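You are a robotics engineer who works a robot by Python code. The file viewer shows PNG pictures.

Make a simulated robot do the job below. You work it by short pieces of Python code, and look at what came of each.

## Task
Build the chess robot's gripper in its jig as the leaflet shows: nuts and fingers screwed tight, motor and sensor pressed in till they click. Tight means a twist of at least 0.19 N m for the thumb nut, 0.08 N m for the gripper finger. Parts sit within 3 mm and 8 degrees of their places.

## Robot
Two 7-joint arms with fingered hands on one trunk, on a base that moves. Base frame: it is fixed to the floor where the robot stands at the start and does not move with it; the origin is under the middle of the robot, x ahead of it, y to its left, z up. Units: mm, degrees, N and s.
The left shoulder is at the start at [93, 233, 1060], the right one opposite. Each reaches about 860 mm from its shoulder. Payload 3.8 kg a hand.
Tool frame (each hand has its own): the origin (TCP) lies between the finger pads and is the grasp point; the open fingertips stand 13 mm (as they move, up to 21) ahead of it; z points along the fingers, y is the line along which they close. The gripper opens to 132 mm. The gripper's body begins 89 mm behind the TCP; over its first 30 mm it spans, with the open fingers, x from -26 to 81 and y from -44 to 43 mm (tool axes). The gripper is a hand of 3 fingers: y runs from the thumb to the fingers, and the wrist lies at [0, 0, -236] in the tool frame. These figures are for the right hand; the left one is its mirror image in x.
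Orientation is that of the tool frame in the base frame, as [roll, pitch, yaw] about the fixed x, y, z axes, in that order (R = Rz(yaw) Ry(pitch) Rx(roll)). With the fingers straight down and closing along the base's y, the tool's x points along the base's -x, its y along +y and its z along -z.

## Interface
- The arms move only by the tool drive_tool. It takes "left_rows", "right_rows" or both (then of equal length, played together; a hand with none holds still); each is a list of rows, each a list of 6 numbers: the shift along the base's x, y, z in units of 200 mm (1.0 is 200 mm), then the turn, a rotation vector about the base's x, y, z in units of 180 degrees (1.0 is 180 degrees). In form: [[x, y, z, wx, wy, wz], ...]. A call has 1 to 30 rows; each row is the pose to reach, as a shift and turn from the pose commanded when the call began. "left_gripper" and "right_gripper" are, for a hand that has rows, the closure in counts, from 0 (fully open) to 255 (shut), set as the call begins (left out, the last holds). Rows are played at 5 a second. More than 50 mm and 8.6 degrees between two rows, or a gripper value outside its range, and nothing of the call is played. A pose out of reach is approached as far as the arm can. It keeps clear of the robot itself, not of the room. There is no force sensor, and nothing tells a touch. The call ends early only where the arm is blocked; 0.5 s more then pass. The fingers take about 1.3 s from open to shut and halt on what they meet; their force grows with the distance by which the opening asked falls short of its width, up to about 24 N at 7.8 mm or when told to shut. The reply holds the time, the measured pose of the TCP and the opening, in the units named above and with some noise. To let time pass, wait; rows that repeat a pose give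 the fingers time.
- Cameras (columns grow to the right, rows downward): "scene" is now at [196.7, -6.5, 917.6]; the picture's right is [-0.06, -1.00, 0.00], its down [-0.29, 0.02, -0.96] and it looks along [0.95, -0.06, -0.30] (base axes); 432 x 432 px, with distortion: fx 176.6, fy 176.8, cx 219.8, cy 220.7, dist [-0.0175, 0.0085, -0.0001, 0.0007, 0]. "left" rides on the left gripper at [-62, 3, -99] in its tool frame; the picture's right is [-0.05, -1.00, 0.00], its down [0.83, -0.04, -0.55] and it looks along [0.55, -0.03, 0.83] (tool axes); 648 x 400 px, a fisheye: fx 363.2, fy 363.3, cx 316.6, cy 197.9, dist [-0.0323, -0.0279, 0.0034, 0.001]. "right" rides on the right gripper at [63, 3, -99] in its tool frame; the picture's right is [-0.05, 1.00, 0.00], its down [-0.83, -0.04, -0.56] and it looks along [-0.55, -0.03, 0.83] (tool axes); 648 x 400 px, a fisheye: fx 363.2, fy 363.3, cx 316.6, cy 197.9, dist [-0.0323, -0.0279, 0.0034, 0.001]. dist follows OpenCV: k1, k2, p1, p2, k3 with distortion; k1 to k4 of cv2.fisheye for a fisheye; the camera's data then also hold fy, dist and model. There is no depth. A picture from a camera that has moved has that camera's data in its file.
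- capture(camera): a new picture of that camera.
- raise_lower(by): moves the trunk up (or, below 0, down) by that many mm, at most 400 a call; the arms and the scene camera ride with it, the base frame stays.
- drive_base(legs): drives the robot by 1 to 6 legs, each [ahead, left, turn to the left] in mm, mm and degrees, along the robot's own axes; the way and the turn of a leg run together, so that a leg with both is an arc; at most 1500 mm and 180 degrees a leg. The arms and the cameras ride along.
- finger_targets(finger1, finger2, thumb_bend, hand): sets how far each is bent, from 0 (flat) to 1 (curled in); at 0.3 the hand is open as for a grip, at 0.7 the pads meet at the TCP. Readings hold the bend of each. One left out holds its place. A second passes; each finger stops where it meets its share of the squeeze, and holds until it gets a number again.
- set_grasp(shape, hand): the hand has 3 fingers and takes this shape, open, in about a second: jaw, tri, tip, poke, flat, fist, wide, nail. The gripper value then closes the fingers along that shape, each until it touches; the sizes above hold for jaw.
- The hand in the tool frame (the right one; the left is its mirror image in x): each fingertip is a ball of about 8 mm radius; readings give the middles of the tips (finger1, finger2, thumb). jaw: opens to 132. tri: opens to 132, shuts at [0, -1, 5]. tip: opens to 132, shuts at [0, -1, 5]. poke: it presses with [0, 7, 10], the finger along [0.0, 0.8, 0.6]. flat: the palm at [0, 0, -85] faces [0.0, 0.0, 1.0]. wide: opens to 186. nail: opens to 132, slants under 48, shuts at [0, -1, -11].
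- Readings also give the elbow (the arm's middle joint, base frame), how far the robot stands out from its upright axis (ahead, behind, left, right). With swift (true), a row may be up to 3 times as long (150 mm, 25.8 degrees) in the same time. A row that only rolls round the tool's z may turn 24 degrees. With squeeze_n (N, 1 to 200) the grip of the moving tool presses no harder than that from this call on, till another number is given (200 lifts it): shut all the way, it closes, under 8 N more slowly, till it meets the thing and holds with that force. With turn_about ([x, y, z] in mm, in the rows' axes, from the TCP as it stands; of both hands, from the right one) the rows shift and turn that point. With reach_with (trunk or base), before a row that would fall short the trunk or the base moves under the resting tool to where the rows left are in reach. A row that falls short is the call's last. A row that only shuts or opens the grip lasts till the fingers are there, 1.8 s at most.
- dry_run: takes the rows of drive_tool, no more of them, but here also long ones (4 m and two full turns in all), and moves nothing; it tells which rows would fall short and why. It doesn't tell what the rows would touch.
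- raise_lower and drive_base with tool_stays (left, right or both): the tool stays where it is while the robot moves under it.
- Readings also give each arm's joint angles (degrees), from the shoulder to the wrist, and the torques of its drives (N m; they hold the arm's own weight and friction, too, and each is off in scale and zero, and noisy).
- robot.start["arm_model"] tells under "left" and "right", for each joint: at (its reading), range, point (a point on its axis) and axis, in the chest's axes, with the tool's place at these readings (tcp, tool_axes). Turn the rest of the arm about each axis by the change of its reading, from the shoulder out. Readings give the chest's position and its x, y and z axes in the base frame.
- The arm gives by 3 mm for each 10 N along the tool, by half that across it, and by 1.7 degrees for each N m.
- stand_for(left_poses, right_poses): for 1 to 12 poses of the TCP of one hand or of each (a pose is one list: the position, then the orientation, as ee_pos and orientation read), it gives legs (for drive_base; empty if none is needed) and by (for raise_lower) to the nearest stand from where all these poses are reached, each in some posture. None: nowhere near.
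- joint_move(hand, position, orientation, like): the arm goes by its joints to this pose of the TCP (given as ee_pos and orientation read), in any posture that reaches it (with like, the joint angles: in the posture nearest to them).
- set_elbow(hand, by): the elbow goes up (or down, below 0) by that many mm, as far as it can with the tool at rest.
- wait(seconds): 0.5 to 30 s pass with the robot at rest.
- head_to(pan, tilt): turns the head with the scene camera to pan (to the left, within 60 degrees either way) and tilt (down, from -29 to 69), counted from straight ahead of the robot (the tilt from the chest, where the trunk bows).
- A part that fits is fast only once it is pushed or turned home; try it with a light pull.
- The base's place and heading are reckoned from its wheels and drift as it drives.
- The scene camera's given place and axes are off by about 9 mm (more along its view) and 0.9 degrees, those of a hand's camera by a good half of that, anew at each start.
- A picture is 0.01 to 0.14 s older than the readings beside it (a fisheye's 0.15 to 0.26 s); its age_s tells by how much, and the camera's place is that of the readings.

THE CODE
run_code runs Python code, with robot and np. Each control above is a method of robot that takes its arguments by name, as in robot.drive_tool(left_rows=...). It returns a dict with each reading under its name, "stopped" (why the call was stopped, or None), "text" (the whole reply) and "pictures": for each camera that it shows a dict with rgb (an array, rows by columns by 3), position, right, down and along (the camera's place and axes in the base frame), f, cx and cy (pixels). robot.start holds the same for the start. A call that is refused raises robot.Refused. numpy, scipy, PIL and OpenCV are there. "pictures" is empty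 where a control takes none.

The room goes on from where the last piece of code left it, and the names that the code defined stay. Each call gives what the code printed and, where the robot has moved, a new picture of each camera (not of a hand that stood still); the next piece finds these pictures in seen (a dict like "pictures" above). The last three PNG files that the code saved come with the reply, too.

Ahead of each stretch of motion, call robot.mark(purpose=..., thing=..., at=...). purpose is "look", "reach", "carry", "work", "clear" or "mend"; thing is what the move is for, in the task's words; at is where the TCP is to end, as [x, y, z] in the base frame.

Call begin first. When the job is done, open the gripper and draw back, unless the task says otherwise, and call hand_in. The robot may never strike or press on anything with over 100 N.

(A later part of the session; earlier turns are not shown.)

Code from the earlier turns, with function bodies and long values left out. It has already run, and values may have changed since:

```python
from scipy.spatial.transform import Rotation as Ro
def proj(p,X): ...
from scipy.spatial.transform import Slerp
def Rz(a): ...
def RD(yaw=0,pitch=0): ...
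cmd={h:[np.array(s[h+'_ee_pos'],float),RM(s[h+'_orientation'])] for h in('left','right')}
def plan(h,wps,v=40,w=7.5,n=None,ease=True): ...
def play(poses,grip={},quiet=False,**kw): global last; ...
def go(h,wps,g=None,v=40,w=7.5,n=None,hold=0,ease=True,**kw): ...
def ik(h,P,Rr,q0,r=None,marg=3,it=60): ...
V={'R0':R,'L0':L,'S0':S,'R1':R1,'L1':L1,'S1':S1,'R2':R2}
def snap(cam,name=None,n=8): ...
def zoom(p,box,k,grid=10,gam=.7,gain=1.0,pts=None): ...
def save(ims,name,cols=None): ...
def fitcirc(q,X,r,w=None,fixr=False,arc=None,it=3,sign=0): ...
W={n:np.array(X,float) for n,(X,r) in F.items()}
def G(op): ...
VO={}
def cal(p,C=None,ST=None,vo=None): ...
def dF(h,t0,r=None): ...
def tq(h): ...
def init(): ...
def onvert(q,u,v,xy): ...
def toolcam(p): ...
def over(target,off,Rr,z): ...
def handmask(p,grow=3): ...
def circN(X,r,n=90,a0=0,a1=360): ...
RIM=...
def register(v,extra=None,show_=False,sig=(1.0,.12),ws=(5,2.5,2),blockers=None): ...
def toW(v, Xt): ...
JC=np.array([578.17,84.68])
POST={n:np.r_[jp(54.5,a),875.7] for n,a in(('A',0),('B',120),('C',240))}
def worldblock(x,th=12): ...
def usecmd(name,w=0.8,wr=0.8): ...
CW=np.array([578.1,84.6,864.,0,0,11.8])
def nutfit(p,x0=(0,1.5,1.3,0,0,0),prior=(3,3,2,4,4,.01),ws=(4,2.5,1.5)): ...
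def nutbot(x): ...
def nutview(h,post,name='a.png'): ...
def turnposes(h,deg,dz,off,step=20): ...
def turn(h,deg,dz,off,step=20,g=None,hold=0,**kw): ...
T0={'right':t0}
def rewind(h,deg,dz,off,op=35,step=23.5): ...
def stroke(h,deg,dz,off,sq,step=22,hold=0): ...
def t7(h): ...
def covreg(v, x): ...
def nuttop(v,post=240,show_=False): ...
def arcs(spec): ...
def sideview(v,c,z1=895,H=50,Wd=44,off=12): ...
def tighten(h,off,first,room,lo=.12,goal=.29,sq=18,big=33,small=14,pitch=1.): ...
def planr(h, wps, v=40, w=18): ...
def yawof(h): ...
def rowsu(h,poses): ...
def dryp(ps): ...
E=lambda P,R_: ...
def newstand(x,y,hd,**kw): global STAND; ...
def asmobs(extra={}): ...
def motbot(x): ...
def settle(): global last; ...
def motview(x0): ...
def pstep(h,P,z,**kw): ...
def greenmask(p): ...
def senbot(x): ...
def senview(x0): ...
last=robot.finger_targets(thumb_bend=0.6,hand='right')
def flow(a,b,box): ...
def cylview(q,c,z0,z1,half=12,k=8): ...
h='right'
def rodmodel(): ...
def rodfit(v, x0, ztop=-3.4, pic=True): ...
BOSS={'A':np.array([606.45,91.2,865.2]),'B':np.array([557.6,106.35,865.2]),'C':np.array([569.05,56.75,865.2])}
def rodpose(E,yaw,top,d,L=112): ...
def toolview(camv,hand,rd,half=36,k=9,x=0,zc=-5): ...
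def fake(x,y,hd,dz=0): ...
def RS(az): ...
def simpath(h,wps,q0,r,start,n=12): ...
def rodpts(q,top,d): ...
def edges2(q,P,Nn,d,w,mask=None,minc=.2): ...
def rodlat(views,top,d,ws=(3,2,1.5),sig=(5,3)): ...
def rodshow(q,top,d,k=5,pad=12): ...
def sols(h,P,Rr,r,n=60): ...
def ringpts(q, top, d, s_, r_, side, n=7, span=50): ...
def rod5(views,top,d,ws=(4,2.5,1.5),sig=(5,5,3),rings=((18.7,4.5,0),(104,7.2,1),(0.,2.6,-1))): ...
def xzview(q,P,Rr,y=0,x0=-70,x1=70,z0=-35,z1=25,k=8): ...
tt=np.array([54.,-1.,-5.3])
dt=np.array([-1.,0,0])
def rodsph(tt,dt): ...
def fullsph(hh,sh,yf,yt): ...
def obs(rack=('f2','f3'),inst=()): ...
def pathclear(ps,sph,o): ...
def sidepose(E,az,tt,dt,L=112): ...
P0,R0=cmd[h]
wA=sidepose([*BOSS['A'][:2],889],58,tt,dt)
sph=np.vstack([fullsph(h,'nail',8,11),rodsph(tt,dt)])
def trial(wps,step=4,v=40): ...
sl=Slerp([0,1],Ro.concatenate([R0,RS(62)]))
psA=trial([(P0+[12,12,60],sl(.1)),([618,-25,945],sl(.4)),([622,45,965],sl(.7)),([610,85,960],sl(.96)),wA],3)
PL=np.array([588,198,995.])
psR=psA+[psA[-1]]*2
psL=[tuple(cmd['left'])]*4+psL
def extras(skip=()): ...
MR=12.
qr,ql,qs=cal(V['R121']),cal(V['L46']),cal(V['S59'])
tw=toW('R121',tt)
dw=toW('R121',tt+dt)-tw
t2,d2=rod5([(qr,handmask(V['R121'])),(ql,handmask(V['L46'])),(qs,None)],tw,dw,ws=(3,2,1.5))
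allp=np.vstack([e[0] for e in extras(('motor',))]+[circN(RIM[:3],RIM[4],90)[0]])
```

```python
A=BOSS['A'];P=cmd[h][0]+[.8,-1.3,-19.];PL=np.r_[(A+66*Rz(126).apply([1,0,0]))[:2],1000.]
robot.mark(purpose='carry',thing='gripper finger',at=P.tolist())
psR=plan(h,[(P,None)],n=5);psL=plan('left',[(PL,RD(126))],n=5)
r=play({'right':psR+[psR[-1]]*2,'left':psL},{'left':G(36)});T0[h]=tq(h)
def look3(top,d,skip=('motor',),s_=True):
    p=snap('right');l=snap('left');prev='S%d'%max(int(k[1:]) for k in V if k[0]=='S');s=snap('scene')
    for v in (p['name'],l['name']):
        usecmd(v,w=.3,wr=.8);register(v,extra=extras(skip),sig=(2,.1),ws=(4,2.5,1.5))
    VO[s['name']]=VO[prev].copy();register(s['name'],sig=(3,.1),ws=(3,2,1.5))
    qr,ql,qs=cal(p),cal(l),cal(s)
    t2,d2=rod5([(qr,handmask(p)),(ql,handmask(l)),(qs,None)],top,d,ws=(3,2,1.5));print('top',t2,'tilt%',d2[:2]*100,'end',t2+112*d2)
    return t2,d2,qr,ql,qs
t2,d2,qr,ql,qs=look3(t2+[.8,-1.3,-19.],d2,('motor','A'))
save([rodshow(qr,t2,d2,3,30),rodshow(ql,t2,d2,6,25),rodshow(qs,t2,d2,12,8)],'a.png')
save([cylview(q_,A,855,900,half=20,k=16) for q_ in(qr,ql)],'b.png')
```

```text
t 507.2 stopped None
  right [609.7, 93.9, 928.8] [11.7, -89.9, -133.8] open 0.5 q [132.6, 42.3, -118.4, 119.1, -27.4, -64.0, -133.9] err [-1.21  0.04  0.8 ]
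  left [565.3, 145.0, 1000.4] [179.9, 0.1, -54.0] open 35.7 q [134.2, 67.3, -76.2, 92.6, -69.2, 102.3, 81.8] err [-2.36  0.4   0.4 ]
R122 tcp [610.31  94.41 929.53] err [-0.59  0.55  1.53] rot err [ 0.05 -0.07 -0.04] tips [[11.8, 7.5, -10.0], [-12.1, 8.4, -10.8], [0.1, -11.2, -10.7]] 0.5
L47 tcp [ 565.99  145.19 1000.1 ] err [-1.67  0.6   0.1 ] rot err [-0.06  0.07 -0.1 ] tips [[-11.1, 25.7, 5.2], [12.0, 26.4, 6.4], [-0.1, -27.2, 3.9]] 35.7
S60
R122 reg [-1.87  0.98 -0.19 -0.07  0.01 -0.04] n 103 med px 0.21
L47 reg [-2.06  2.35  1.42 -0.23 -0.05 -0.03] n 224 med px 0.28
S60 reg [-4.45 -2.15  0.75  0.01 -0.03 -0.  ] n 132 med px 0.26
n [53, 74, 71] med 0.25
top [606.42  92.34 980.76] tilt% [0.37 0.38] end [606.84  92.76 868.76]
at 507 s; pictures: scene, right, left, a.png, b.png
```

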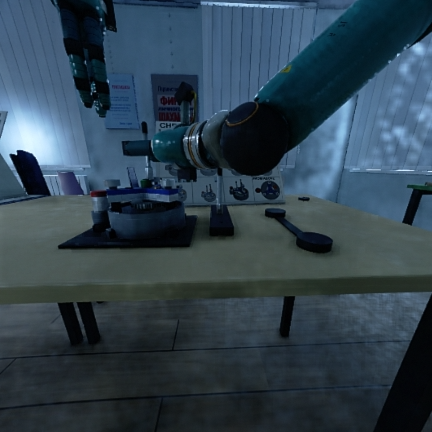

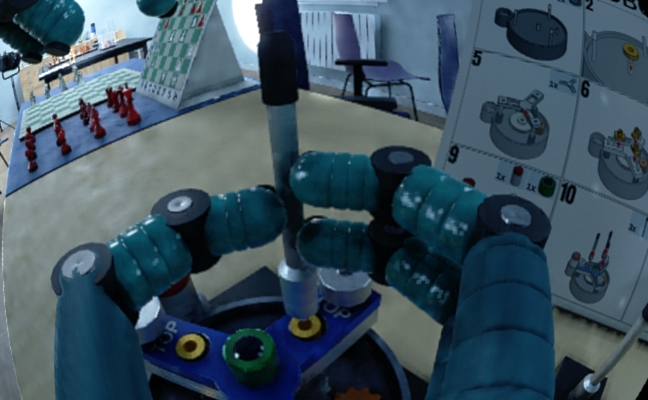

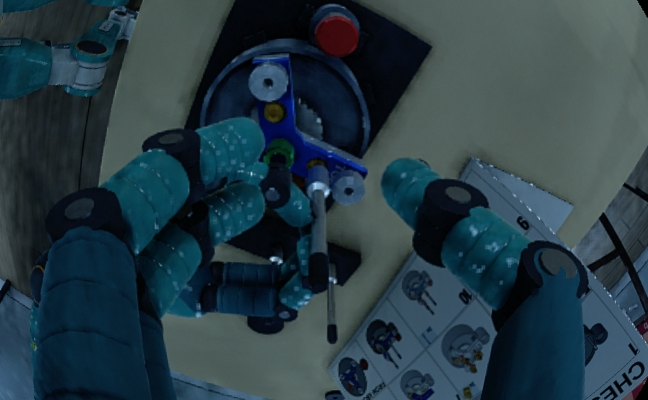

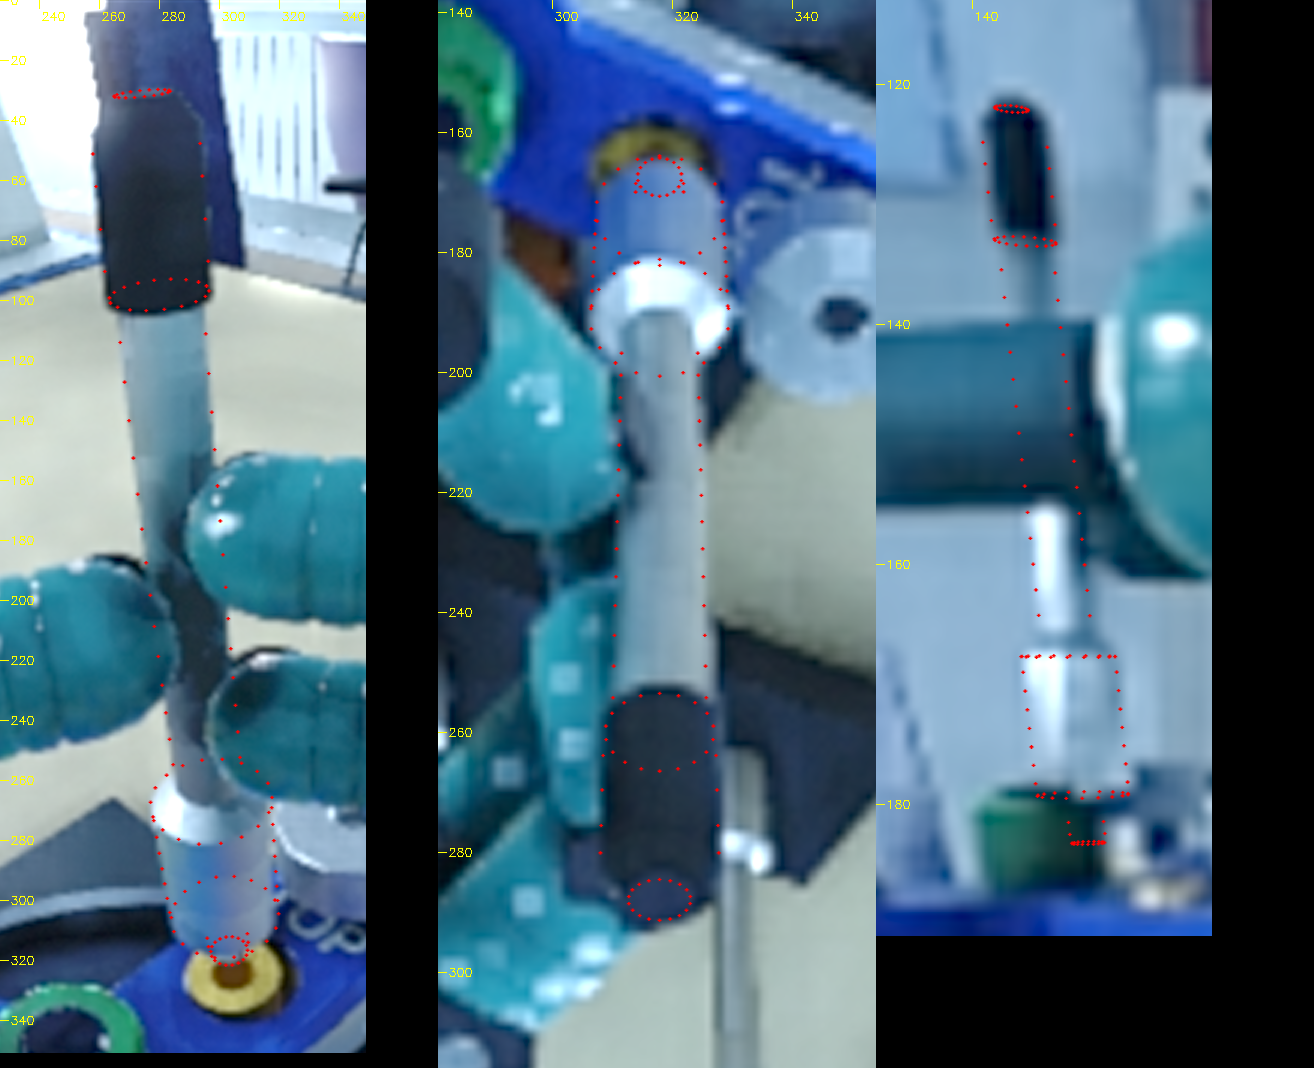

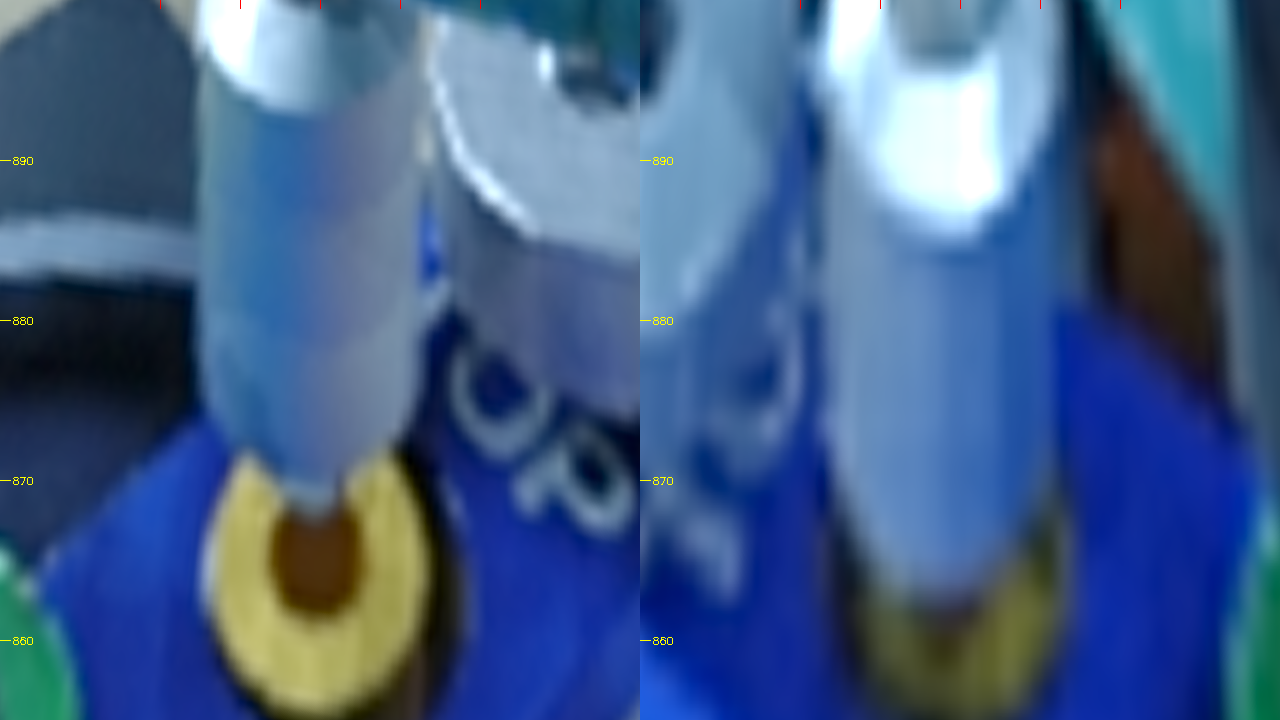

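```python
P=cmd[h][0]+[-.45,-1.55,0];z0=P[2];print(z0)
robot.mark(purpose='carry',thing='gripper finger',at=[P[0],P[1],z0-8])
go(h,[(P+[0,0,-2.5],None)],quiet=True,n=2,ease=False);T0[h]=tq(h)
for dz in (4,5.5,7,8,9):
    f,z=pstep(h,P,z0-dz)
    if f>2.2: break
settle()
t2,d2,qr,ql,qs=look3(t2+[-.45,-1.55,-dz],d2,('motor','A'))
save([rodshow(qr,t2,d2,3,30),rodshow(ql,t2,d2,6,25),rodshow(qs,t2,d2,12,8)],'a.png')
save([cylview(q_,A,855,900,half=20,k=16) for q_ in(qr,ql)],'b.png');print(dF(h,T0[h]))
```

```text
928.0
cmd 924.0 F -0.1 read z 925.4 cam z 926.0 xy [-0.8  -0.05] open 0.5 None
cmd 922.5 F -0.2 read z 923.8 cam z 923.0 xy [-0.6  -0.05] open 0.5 None
cmd 921.0 F -0.1 read z 922.7 cam z 922.1 xy [-0.3  -0.25] open 0.6 None
cmd 920.0 F -0.6 read z 921.0 cam z 920.9 xy [-1.   -0.05] open 0.6 None
cmd 919.0 F 1.7 read z 920.9 cam z 920.8 xy [-1.   -0.05] open 0.6 None
R123 tcp [609.69  92.8  920.79] err [-0.77  0.48  1.79] rot err [-0.01 -0.12  0.02] tips [[11.8, 7.7, -10.4], [-12.1, 8.4, -10.8], [0.1, -11.2, -10.7]] 0.6
L48 tcp [ 565.89  145.57 1000.42] err [-1.76  0.97  0.42] rot err [-0.08  0.07 -0.09] tips [[-11.1, 25.7, 5.2], [12.0, 26.4, 6.4], [-0.1, -27.2, 3.9]] 35.7
S61
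R123 reg [-1.89  1.56  0.53 -0.15 -0.2   0.01] n 92 med px 0.14
L48 reg [-2.1   2.66  1.55 -0.33 -0.03 -0.04] n 225 med px 0.29
S61 reg [-2.64 -1.23  0.35  0.02 -0.03 -0.  ] n 123 med px 0.26
n [55, 73, 70] med 0.26
top [605.79  91.6  972.14] tilt% [ 0.23 -0.71] end [606.05  90.81 860.15]
2.3416316156384154
at 511 s; pictures: scene, right, a.png, b.png
```

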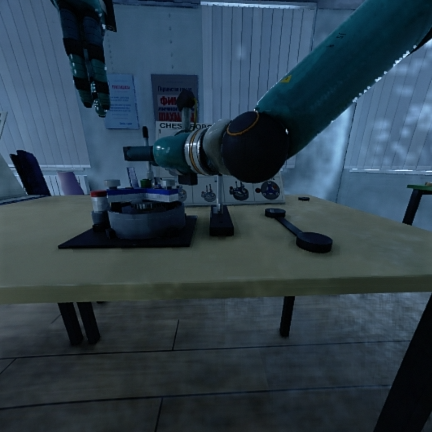

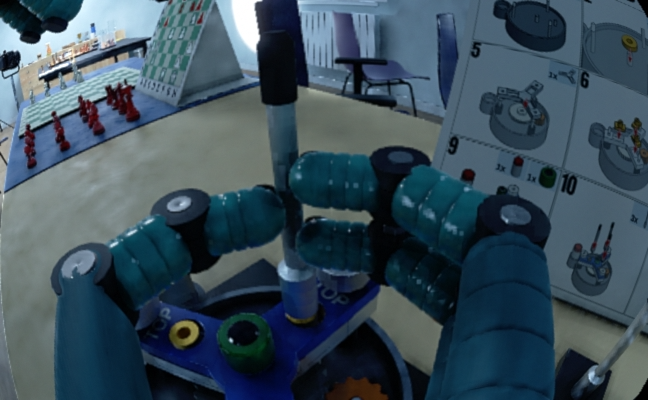

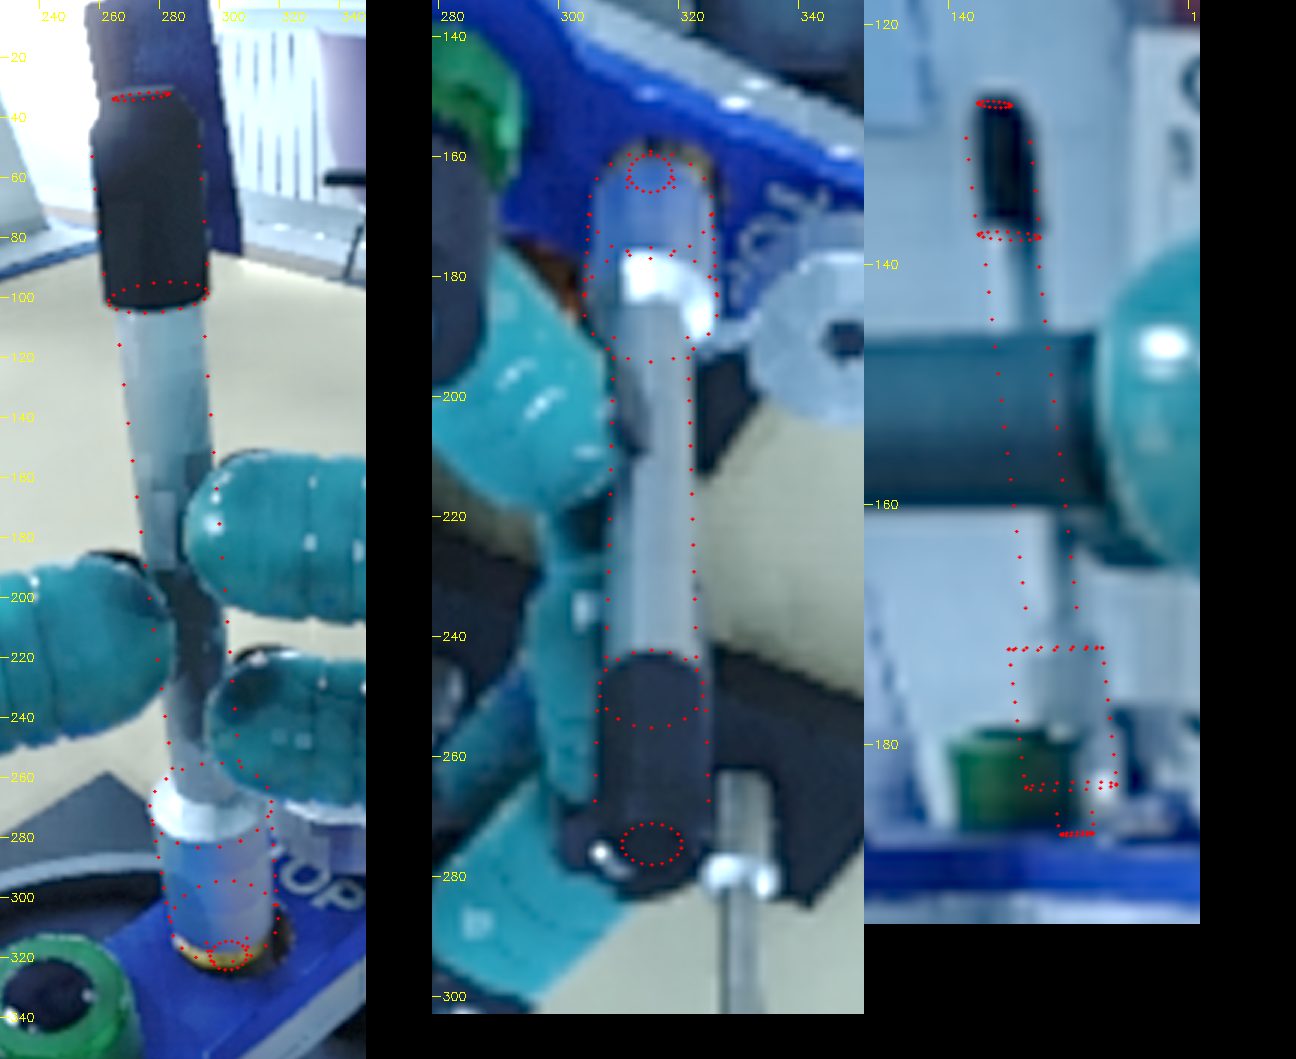

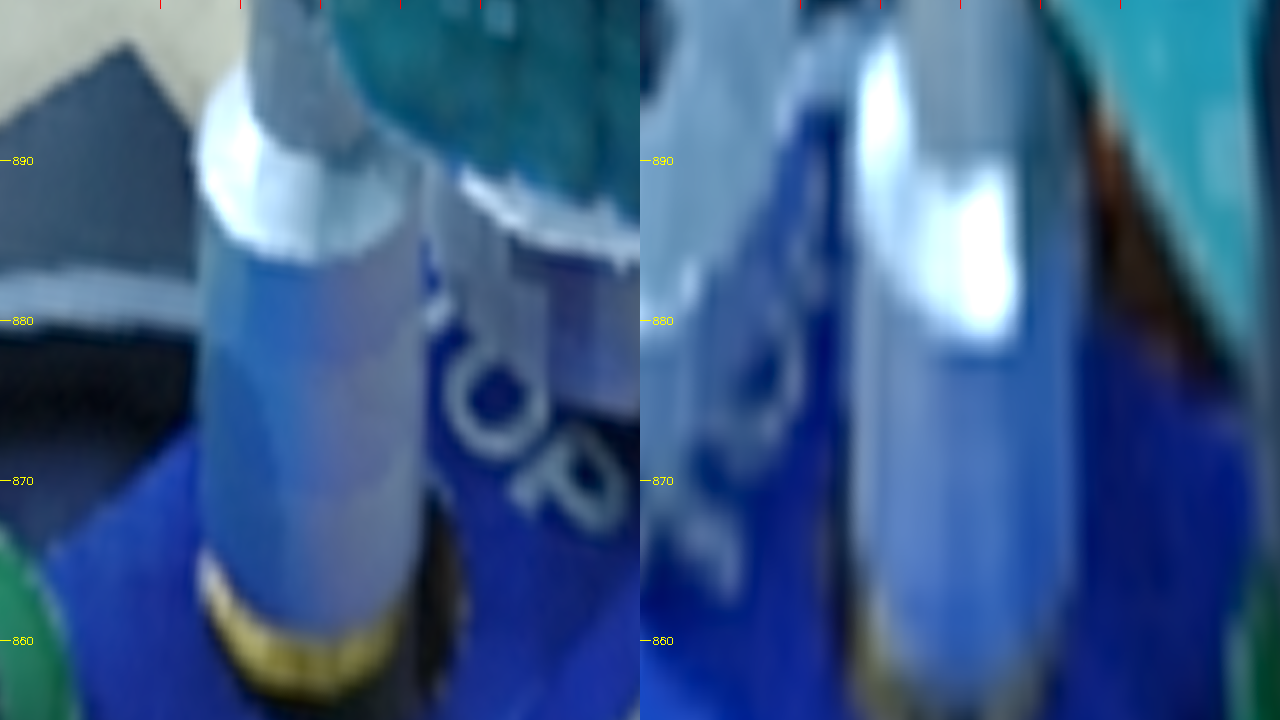

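```python
L='left';OFF=np.array([6.1,-.3]);TOP=np.array([606.2,91.3,973.2])
def sphW(hh,sph,pose=None):
    P,Rr=pose or cmd[hh];return np.c_[P+Rr.apply(sph[:,:3]),sph[:,3]]
def handgap(a,b):
    D=np.linalg.norm(a[:,None,:3]-b[None,:,:3],axis=2)-a[:,None,3]-b[None,:,3];return round(float(D.min()),1)
SL=fullsph(L,'tri',18.5,19.3);SR=fullsph(h,'nail',8,11)
PLh=over(TOP,OFF,RD(205),994);PLg=over(TOP,OFF,RD(205),969)
ps=planr(L,[(PLh+[-4,6,6],62),(PLh,79)],v=25,w=14);ps+=[ps[-1]]*2
print([handgap(sphW(L,SL,p_),sphW(h,SR)) for p_ in ps],[handgap(sphW(L,SL,(over(TOP,OFF,RD(y),969),RD(y))),sphW(h,SR)) for y in range(205,-130,-30)])
print(pathclear(ps,SL,obs(inst='A')))
if dryp({L:ps}):
    robot.mark(purpose='reach',thing='gripper finger',at=PLg.tolist())
    play({L:ps},{L:G(22)},swift=True)
    l=snap('left');s=snap('scene');t=toolcam(l)
    save([zoom(t,(220,20,440,260),4,20,gain=1.8,gam=.6,pts=proj(t,np.vstack([circN([*OFF,994-973.2+2.4],4.65,20)[0],[[*OFF,994-973.2]]]))),zoom(cal(s),(90,40,230,200),6,20,gain=1.8,gam=.6)],'a.png')
```

```text
[62.2, 58.3, 54.9, 50.4, 43.6, 41.1, 41.7, 41.4, 41.4, 41.4] [16.7, 16.8, 19.3, 22.4, 23.4, 19.4, 16.3, 16.4, 18.9, 20.6, 16.1, 17.0]
[(42.6, 'FA'), (28.5, 'FA'), (17.9, 'FA'), (13.2, 'FA'), (12.8, 'FA'), (14.4, 'FA'), (13.0, 'FA'), (12.2, 'FA'), (12.2, 'FA'), (12.2, 'FA')]
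every row is in reach
t 513.1 stopped None
  left [598.4, 89.9, 993.3] [179.9, 0.0, 25.2] open 22.5 q [139.5, 57.4, -84.8, 84.8, -66.8, 96.7, 161.7] err [-2.4   1.45 -0.7 ]
L49 tcp [598.87  88.22 993.63] err [-1.92 -0.23 -0.37] rot err [-0.13 -0.2   0.06] tips [[-12.1, 18.5, 4.7], [12.1, 18.9, 4.7], [0.5, -19.6, 4.3]] 22.5
S62
at 513 s; pictures: scene, left, a.png
```

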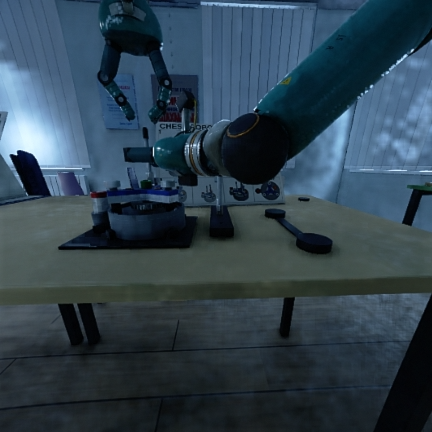

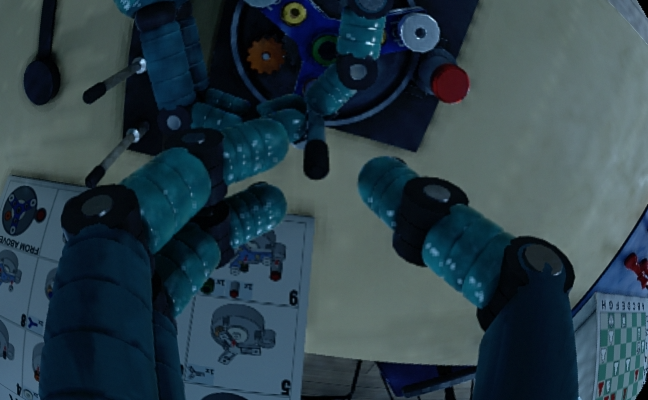

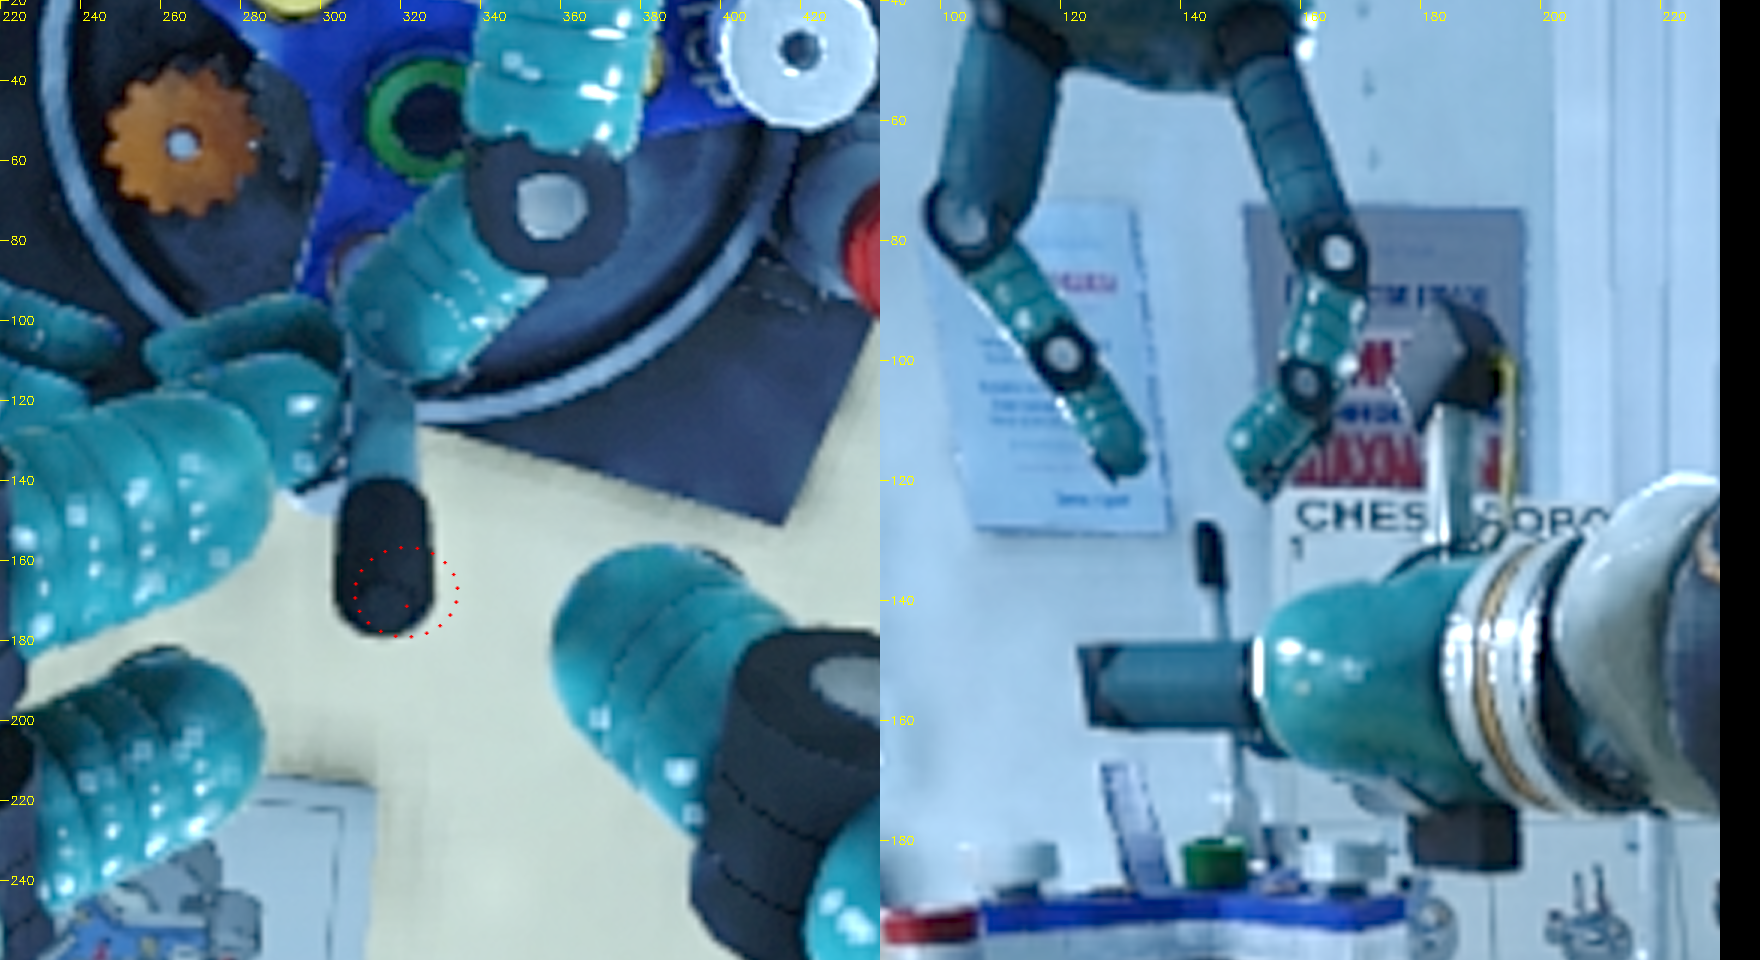

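```python
def tipfit(v,z,x0):
    t=toolcam(V[v]);sg=1 if V[v]['cam']=='left' else -1
    X,r_,e=fitcirc(t,[x0[0],x0[1],z+2.4],4.6,arc=(-85,85) if sg>0 else (95,265),w=1.6,fixr=True,it=4);return X,e
X,e=tipfit('L49',20.8,[6.1,1.6]);print(X,e)
P0,R0=cmd[L];P=P0+R0.apply([X[0]-OFF[0],X[1]-OFF[1],0]);P[2]=969
go(L,[(P+[0,0,12],None),(P,None)],v=10,hold=2);T0[L]=tq(L)
l=snap('left');p=snap('right');s=snap('scene');t=toolcam(l)
print(tipfit(l['name'],-4.2,OFF))
save([zoom(t,(240,100,420,280),4,20,gain=1.8,gam=.6,pts=proj(t,np.vstack([circN([*OFF,-4.2+2.4],4.65,20)[0],[[*OFF,-4.2]]]))),zoom(cal(p),(150,0,400,180),4,20,gain=1.5,gam=.6)],'a.png')
```

```text
[ 6.16  1.7  23.2 ] 0.06042274591817515
t 514.8 stopped None
  left [600.0, 88.3, 969.9] [180.0, 0.0, 25.2] open 22.5 q [137.3, 57.4, -85.4, 86.9, -68.3, 94.1, 162.6] err [-1.7   1.64  0.9 ]
L50 tcp [600.08  86.52 969.52] err [-1.62 -0.14  0.52] rot err [-0.11 -0.08  0.03] tips [[-12.1, 18.5, 4.7], [12.1, 18.9, 4.7], [0.5, -19.6, 4.3]] 22.5
R124 tcp [609.68  92.7  920.79] err [-0.78  0.39  1.79] rot err [-0.01 -0.12  0.02] tips [[11.8, 7.7, -10.4], [-12.1, 8.4, -10.8], [0.1, -11.2, -10.7]] 0.6
S63
(array([ 5.49, -0.65, -1.8 ]), np.float64(0.06227223859675979))
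at 515 s; pictures: scene, left, a.png
```

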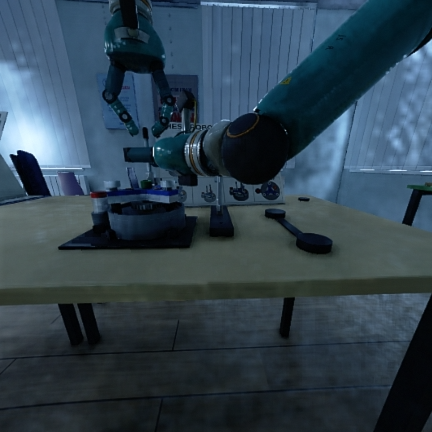

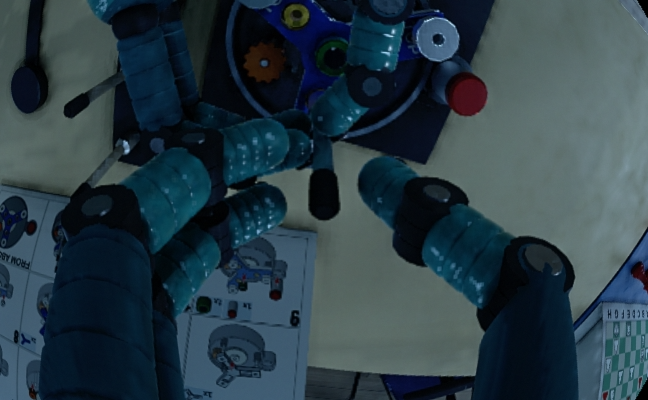

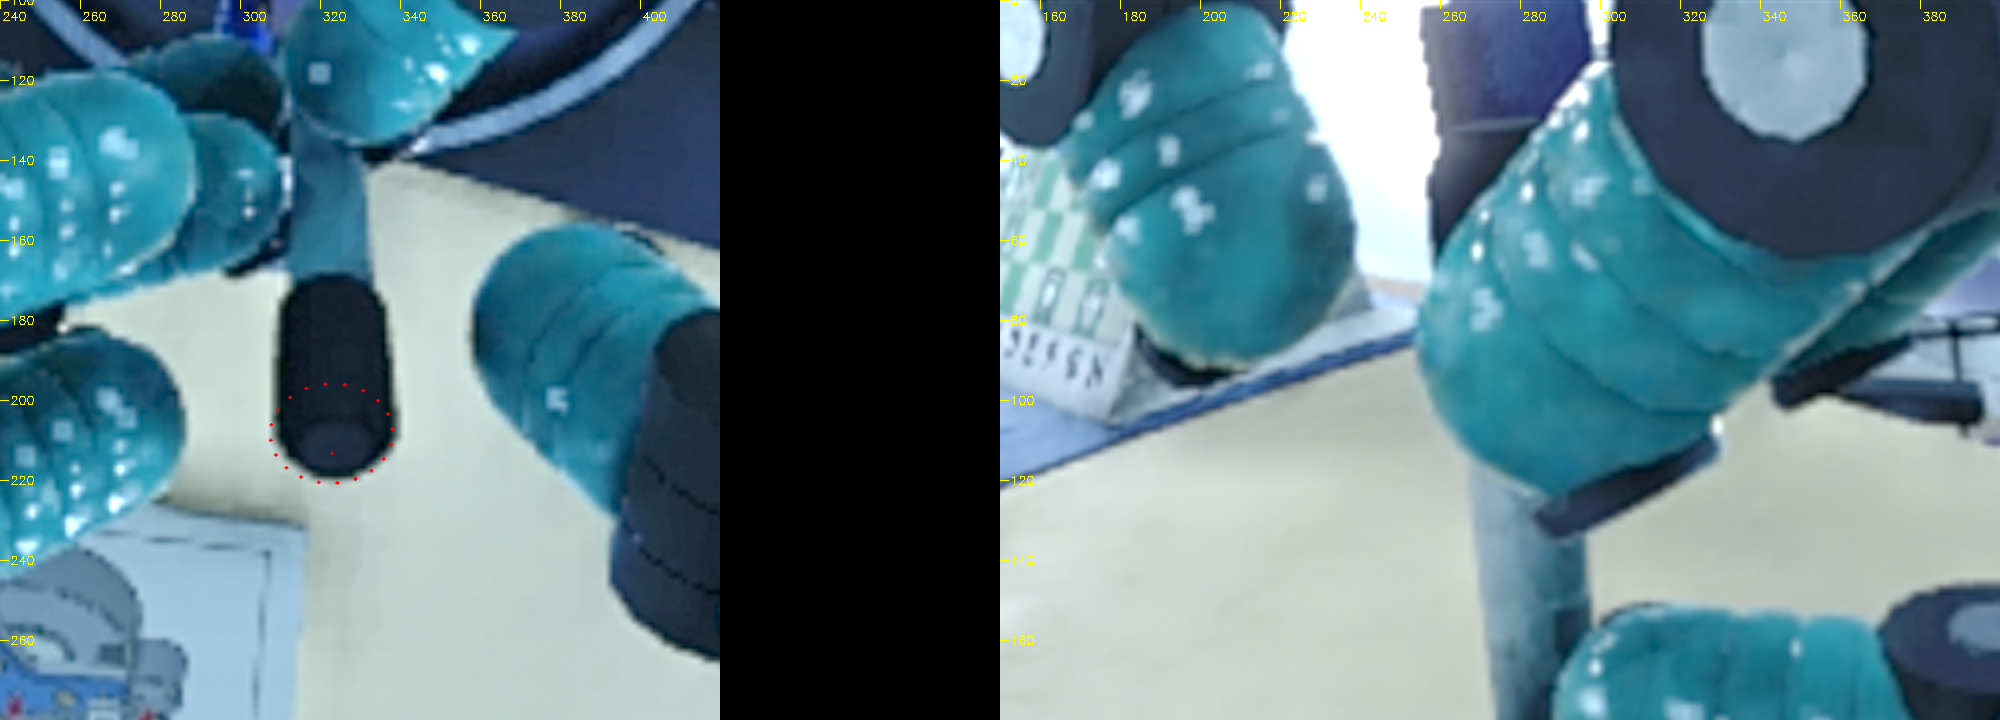

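```python
qr=cal(V['R124']);Pl,Rl=cmd[L];top_xy=Pl+Rl.apply([5.5,-.65,0])
# put the right picture's own estimate of the rod at the same xy
rt=onvert(qr,274.5,32,t2[:2]);print('rod top',rt,'black bottom',onvert(qr,279,99,t2[:2]))
sh=np.r_[rt[:2]-top_xy[:2],0]
for nm,tp_,uv in(('near finger',[-12.1,18.5,4.7],(290,87)),('thumb',[.5,-19.6,4.3],(206,62))):
    X=Pl+Rl.apply(tp_)+sh;print(nm,X,'seen',onvert(qr,*uv,X[:2]),proj(qr,X))
t=toolcam(V['L50']);print(proj(t,[[12.1,18.9,4.7],[.5,-19.6,4.3],[-12.1,18.5,4.7],[6.1,-.3,4.5]]))
```

```text
rod top [608.03  90.54 972.36] black bottom [607.8   90.65 953.44]
near finger [600.17  65.75 964.3 ] seen [599.    66.35 963.88] [[296.49  84.49]]
thumb [595.49 105.6  964.7 ] seen [592.93 106.25 965.07] [[215.1   61.55]]
[[262.95 209.55]
 [384.58 184.93]
 [261.97 142.75]
 [322.39 196.97]]
at 515 s; pictures: none, as the robot has not moved
```

```python
robot.mark(purpose='work',thing='gripper finger',at=cmd[L][0].tolist())
P=cmd[L][0]+cmd[L][1].apply([.4,-.2,0])
r=play({L:[(P,cmd[L][1])]},{L:255},squeeze_n=10,quiet=True);print(r['left_fingertips'],r['left_bend'],dF(L,T0[L]))
r=play({h:[(cmd[h][0]+[0,0,1],cmd[h][1])]*2,L:[(P+[0,0,-.5],cmd[L][1]),(P+[0,0,-1.],cmd[L][1])]},{h:G(9)},quiet=True);print(r['left_fingertips'],r['right_fingertips'],dF(L,T0[L]))
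la=snap('left',n=4)
turn(L,88,.25,OFF,step=22,hold=1,swift=True);print(last['left_fingertips'],t7(L))
l=snap('left');p=snap('right');t=toolcam(l)
save([zoom(toolcam(x_),(260,120,400,260),4,20,gain=1.8,gam=.6,pts=proj(t,circN([*OFF,-4.2+2.4],4.65,20)[0])) for x_ in(la,l)]+[zoom(cal(p),(190,0,400,360),2,20,gain=1.5,gam=.6)],'a.png')
```

```text
[[-12.1, 2.8, 2.5], [11.7, 9.5, 5.8], [-0.1, -9.5, 3.9]] [0.73, 0.69, 0.69] -0.055207797550616874
[[-12.6, 3.4, 2.8], [11.7, 9.5, 5.8], [0.2, -10.4, 4.0]] [[12.0, 12.0, -10.4], [-11.9, 12.4, -11.6], [0.0, -14.3, -10.8]] 3.1915273446287924
L51 tcp [600.52  86.86 969.28] err [-1.46 -0.15  1.28] rot err [-0.13 -0.15  0.  ] tips [[-12.6, 3.4, 2.8], [11.7, 9.5, 5.8], [0.2, -10.4, 4.0]] 2.4
t 518.9 q7 74.8 tq7 -0.2 Fz 2.6 err [-0.89  1.3   1.45] rot -0.00 open 2.3
[[-11.7, 3.9, 3.1], [12.4, 8.6, 5.4], [-0.6, -8.8, 2.4]] 0.017000000000000015
L52 tcp [602.54  96.04 968.23] err [-1.8   0.87  0.48] rot err [-0.16  0.04  0.01] tips [[-11.7, 3.9, 3.1], [12.4, 8.6, 5.4], [-0.6, -8.8, 2.4]] 2.3
R125 tcp [609.66  92.57 920.93] err [-0.8   0.26  0.93] rot err [-0.03 -0.09  0.02] tips [[12.3, 12.9, -10.6], [-12.0, 12.9, -10.9], [-0.4, -14.5, -12.9]] 8.8
at 519 s; pictures: scene, right, left, a.png
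```

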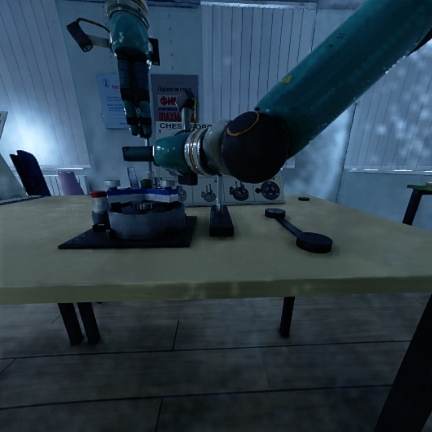

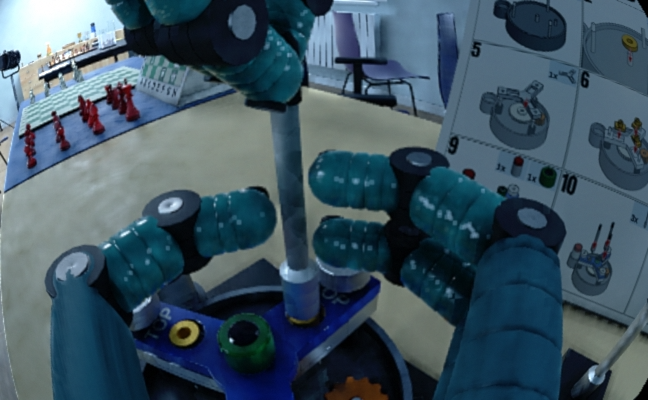

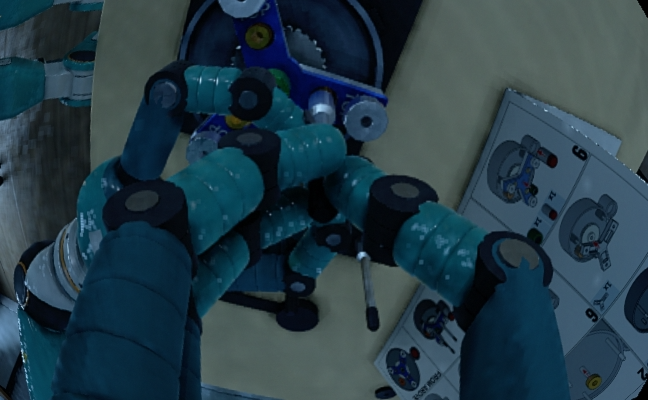

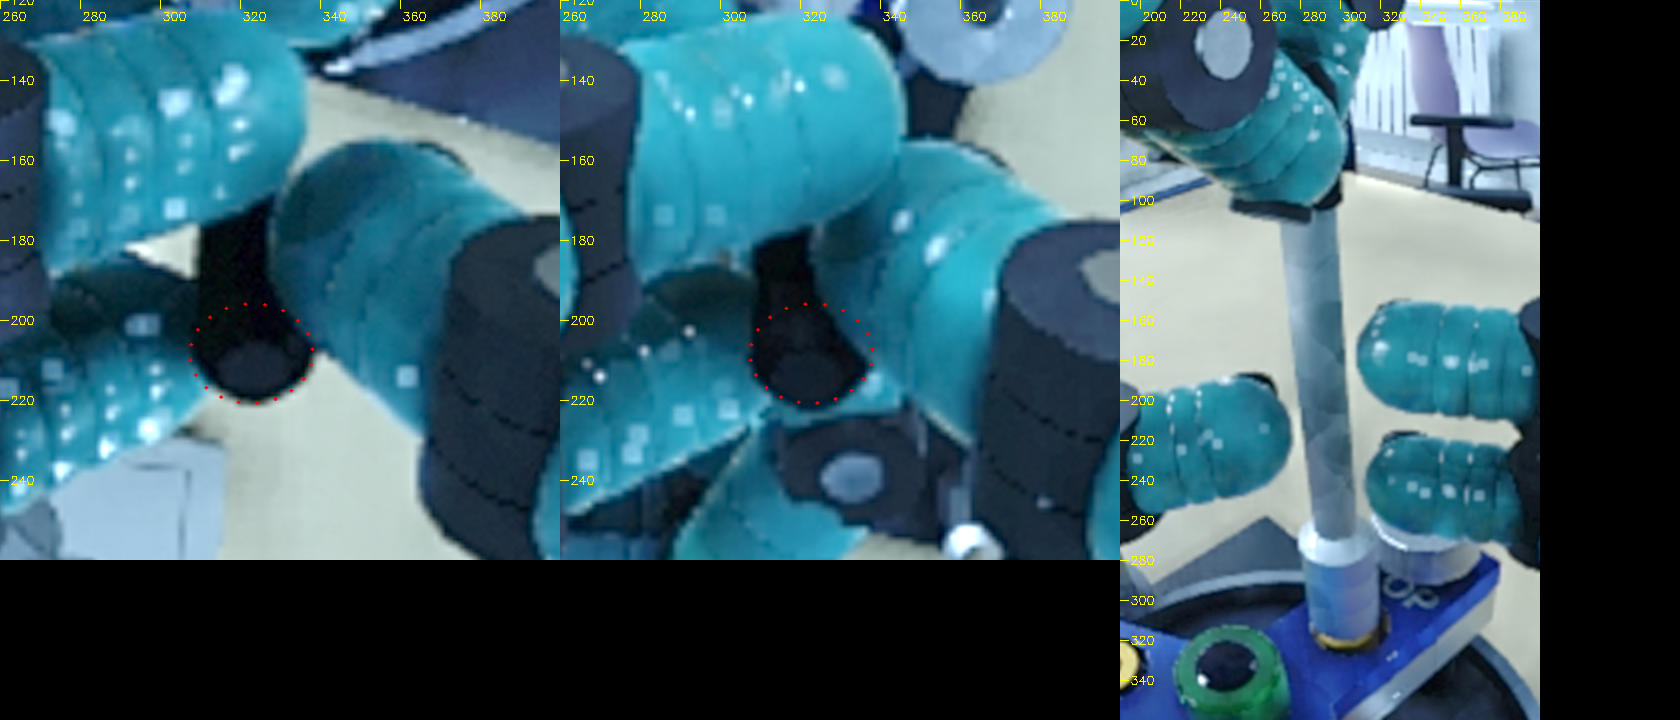

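```python
turn(L,238,.66,OFF,step=22,hold=1,swift=True);print(last['left_fingertips'],t7(L))
l=snap('left');p=snap('right');t=toolcam(l)
def edgeview(vs,box=(270,255,335,335),k=6): return [zoom(cal(V[v]),box,k,10,gain=1.5,gam=.7) for v in vs]
save(edgeview(['R124','R125',p['name']])+[zoom(t,(260,120,400,260),4,20,gain=1.8,gam=.6,pts=proj(t,circN([*OFF,-4.2+2.4],4.65,20)[0]))],'a.png')
for v in('R125',p['name']): print(v,flow(V['R124'],V[v],(283,272,315,312)),flow(V['R124'],V[v],(215,312,275,372)))
```

```text
t 521.8 q7 -160.5 tq7 -0.16 Fz 2.0 err [-0.74 -0.52  0.31] rot 0.10 open 2.3
[[-12.6, 1.8, 2.7], [12.4, 8.6, 5.4], [-0.6, -8.8, 2.4]] -0.022999999999999993
L53 tcp [602.43  84.96 966.96] err [-2.07  0.48 -0.13] rot err [-0.05 -0.41  0.16] tips [[-12.6, 1.8, 2.7], [12.4, 8.6, 5.4], [-0.6, -8.8, 2.4]] 2.3
R126 tcp [609.85  92.86 921.01] err [-0.61  0.55  1.01] rot err [-0.05 -0.09  0.02] tips [[12.3, 12.9, -10.6], [-12.0, 12.9, -10.9], [-0.4, -14.5, -12.9]] 8.8
R125 (array([11.45,  2.  ], dtype=float32), 0.941) (array([-0.02,  0.27], dtype=float32), 0.956)
R126 (array([-0.52, -0.17], dtype=float32), 0.971) (array([ 0.13, -1.04], dtype=float32), 0.946)
at 522 s; pictures: scene, left
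```

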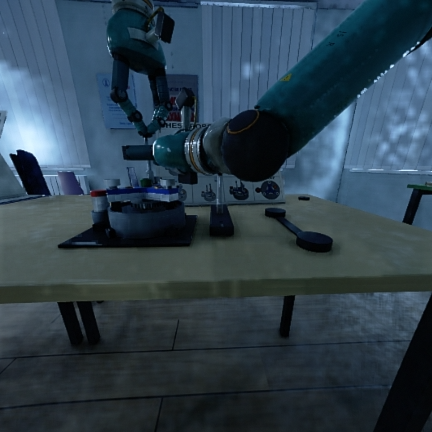

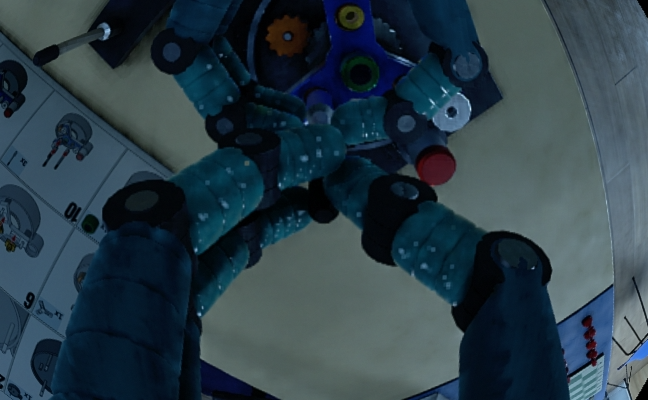

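```python
def knurlz(v,B,z0):
    # height of the knurl's shoulder, measured against the boss and the sensor in the same picture
    usecmd(v,w=.3,wr=.8);register(v,extra=extras(('motor',)+tuple(n for n in 'ABC' if np.allclose(BOSS[n],B)))+[circN([*JC[:2],878.2],10.4,30)+(0,)],sig=(2,.1),ws=(3,2,1.5))
    return cylview(cal(V[v]),B,852,900,half=12,k=16)
save([knurlz(v,A,891) for v in('R124','R125','R126')],'a.png')
```

```text
R124 reg [-1.18 -0.21  0.41  0.27  0.16 -0.05] n 116 med px 0.27
R125 reg [-1.27  0.49  0.14  0.12  0.08 -0.01] n 117 med px 0.22
R126 reg [-1.8   0.94  0.28 -0.13 -0.02  0.05] n 115 med px 0.19
at 522 s; pictures: a.png
```

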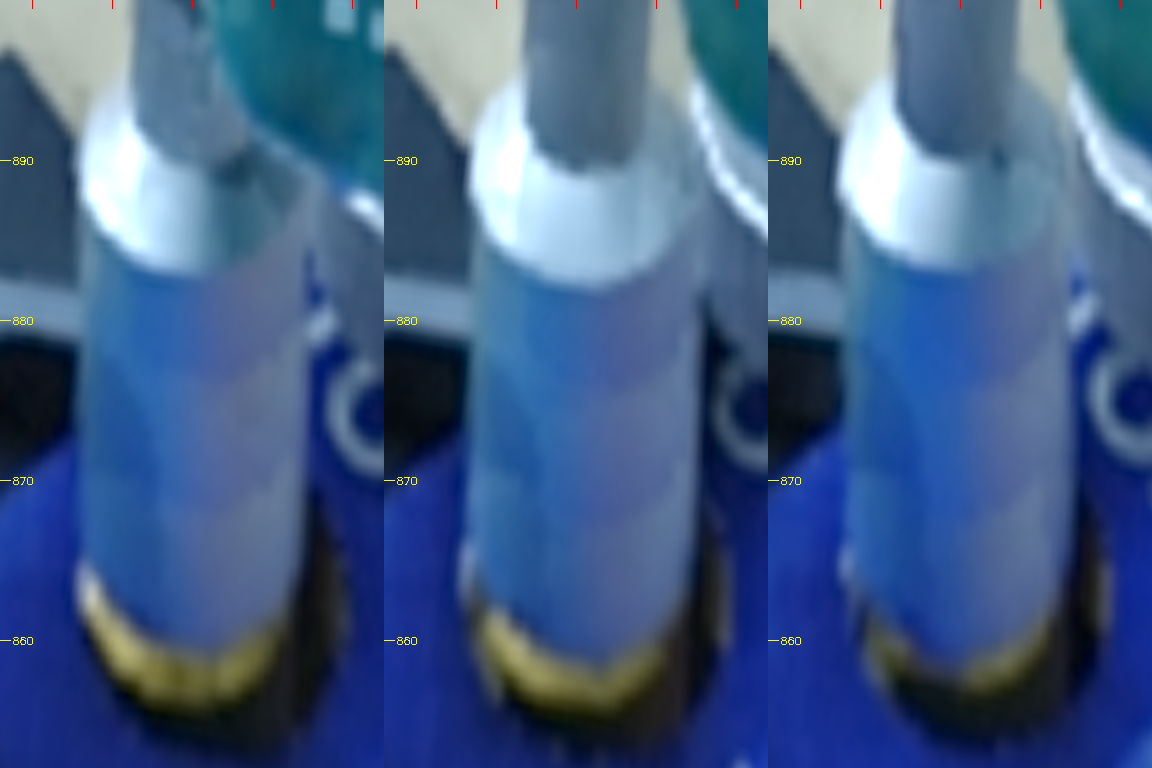

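```python
a=[robot.capture(camera='left').get('left_joint torques') for i in range(6)];print(a)
ps=[tuple(cmd[L])]*2+turnposes(L,-324,0,OFF,23.5);ps+=[ps[-1]]
r=play({L:ps},{L:G(18)},quiet=True,swift=True);T0[L]=tq(L);print(r['left_joint angles'],r['left_fingertips'],r['left_joint torques'])
l=snap('left');p=snap('right');t=toolcam(l);ztop=-4.2
print(tipfit(l['name'],ztop,OFF))
save([zoom(t,(260,120,400,260),4,20,gain=1.8,gam=.6,pts=proj(t,circN([*OFF,ztop+2.4],4.65,20)[0])),knurlz(p['name'],A,891),zoom(cal(p),(190,0,400,360),2,20,gain=1.5,gam=.6)],'a.png')
```

```text
[None, None, None, None, None, None]
[146.7, 57.0, -100.5, 87.1, -60.6, 86.1, 157.4] [[-12.5, 17.4, 4.7], [12.0, 17.0, 6.1], [0.6, -18.4, 3.1]] [13.79, 2.06, 6.08, -2.14, -0.1, 0.11, -0.22]
L54 tcp [600.65  88.79 966.7 ] err [-1.23  1.58 -0.39] rot err [-0.06 -0.13  0.46] tips [[-12.5, 17.4, 4.7], [12.0, 17.0, 6.1], [0.6, -18.4, 3.1]] 18.5
R127 tcp [609.72  92.77 920.7 ] err [-0.73  0.45  0.7 ] rot err [-0.05 -0.07  0.03] tips [[12.3, 12.9, -10.6], [-12.0, 12.9, -10.9], [-0.4, -14.5, -12.9]] 8.8
(array([ 7.11, -0.6 , -1.8 ]), np.float64(0.060299991652959295))
R127 reg [-0.83  0.24  0.56  0.07  0.29  0.03] n 121 med px 0.27
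at 526 s; pictures: scene, right, left, a.png
```

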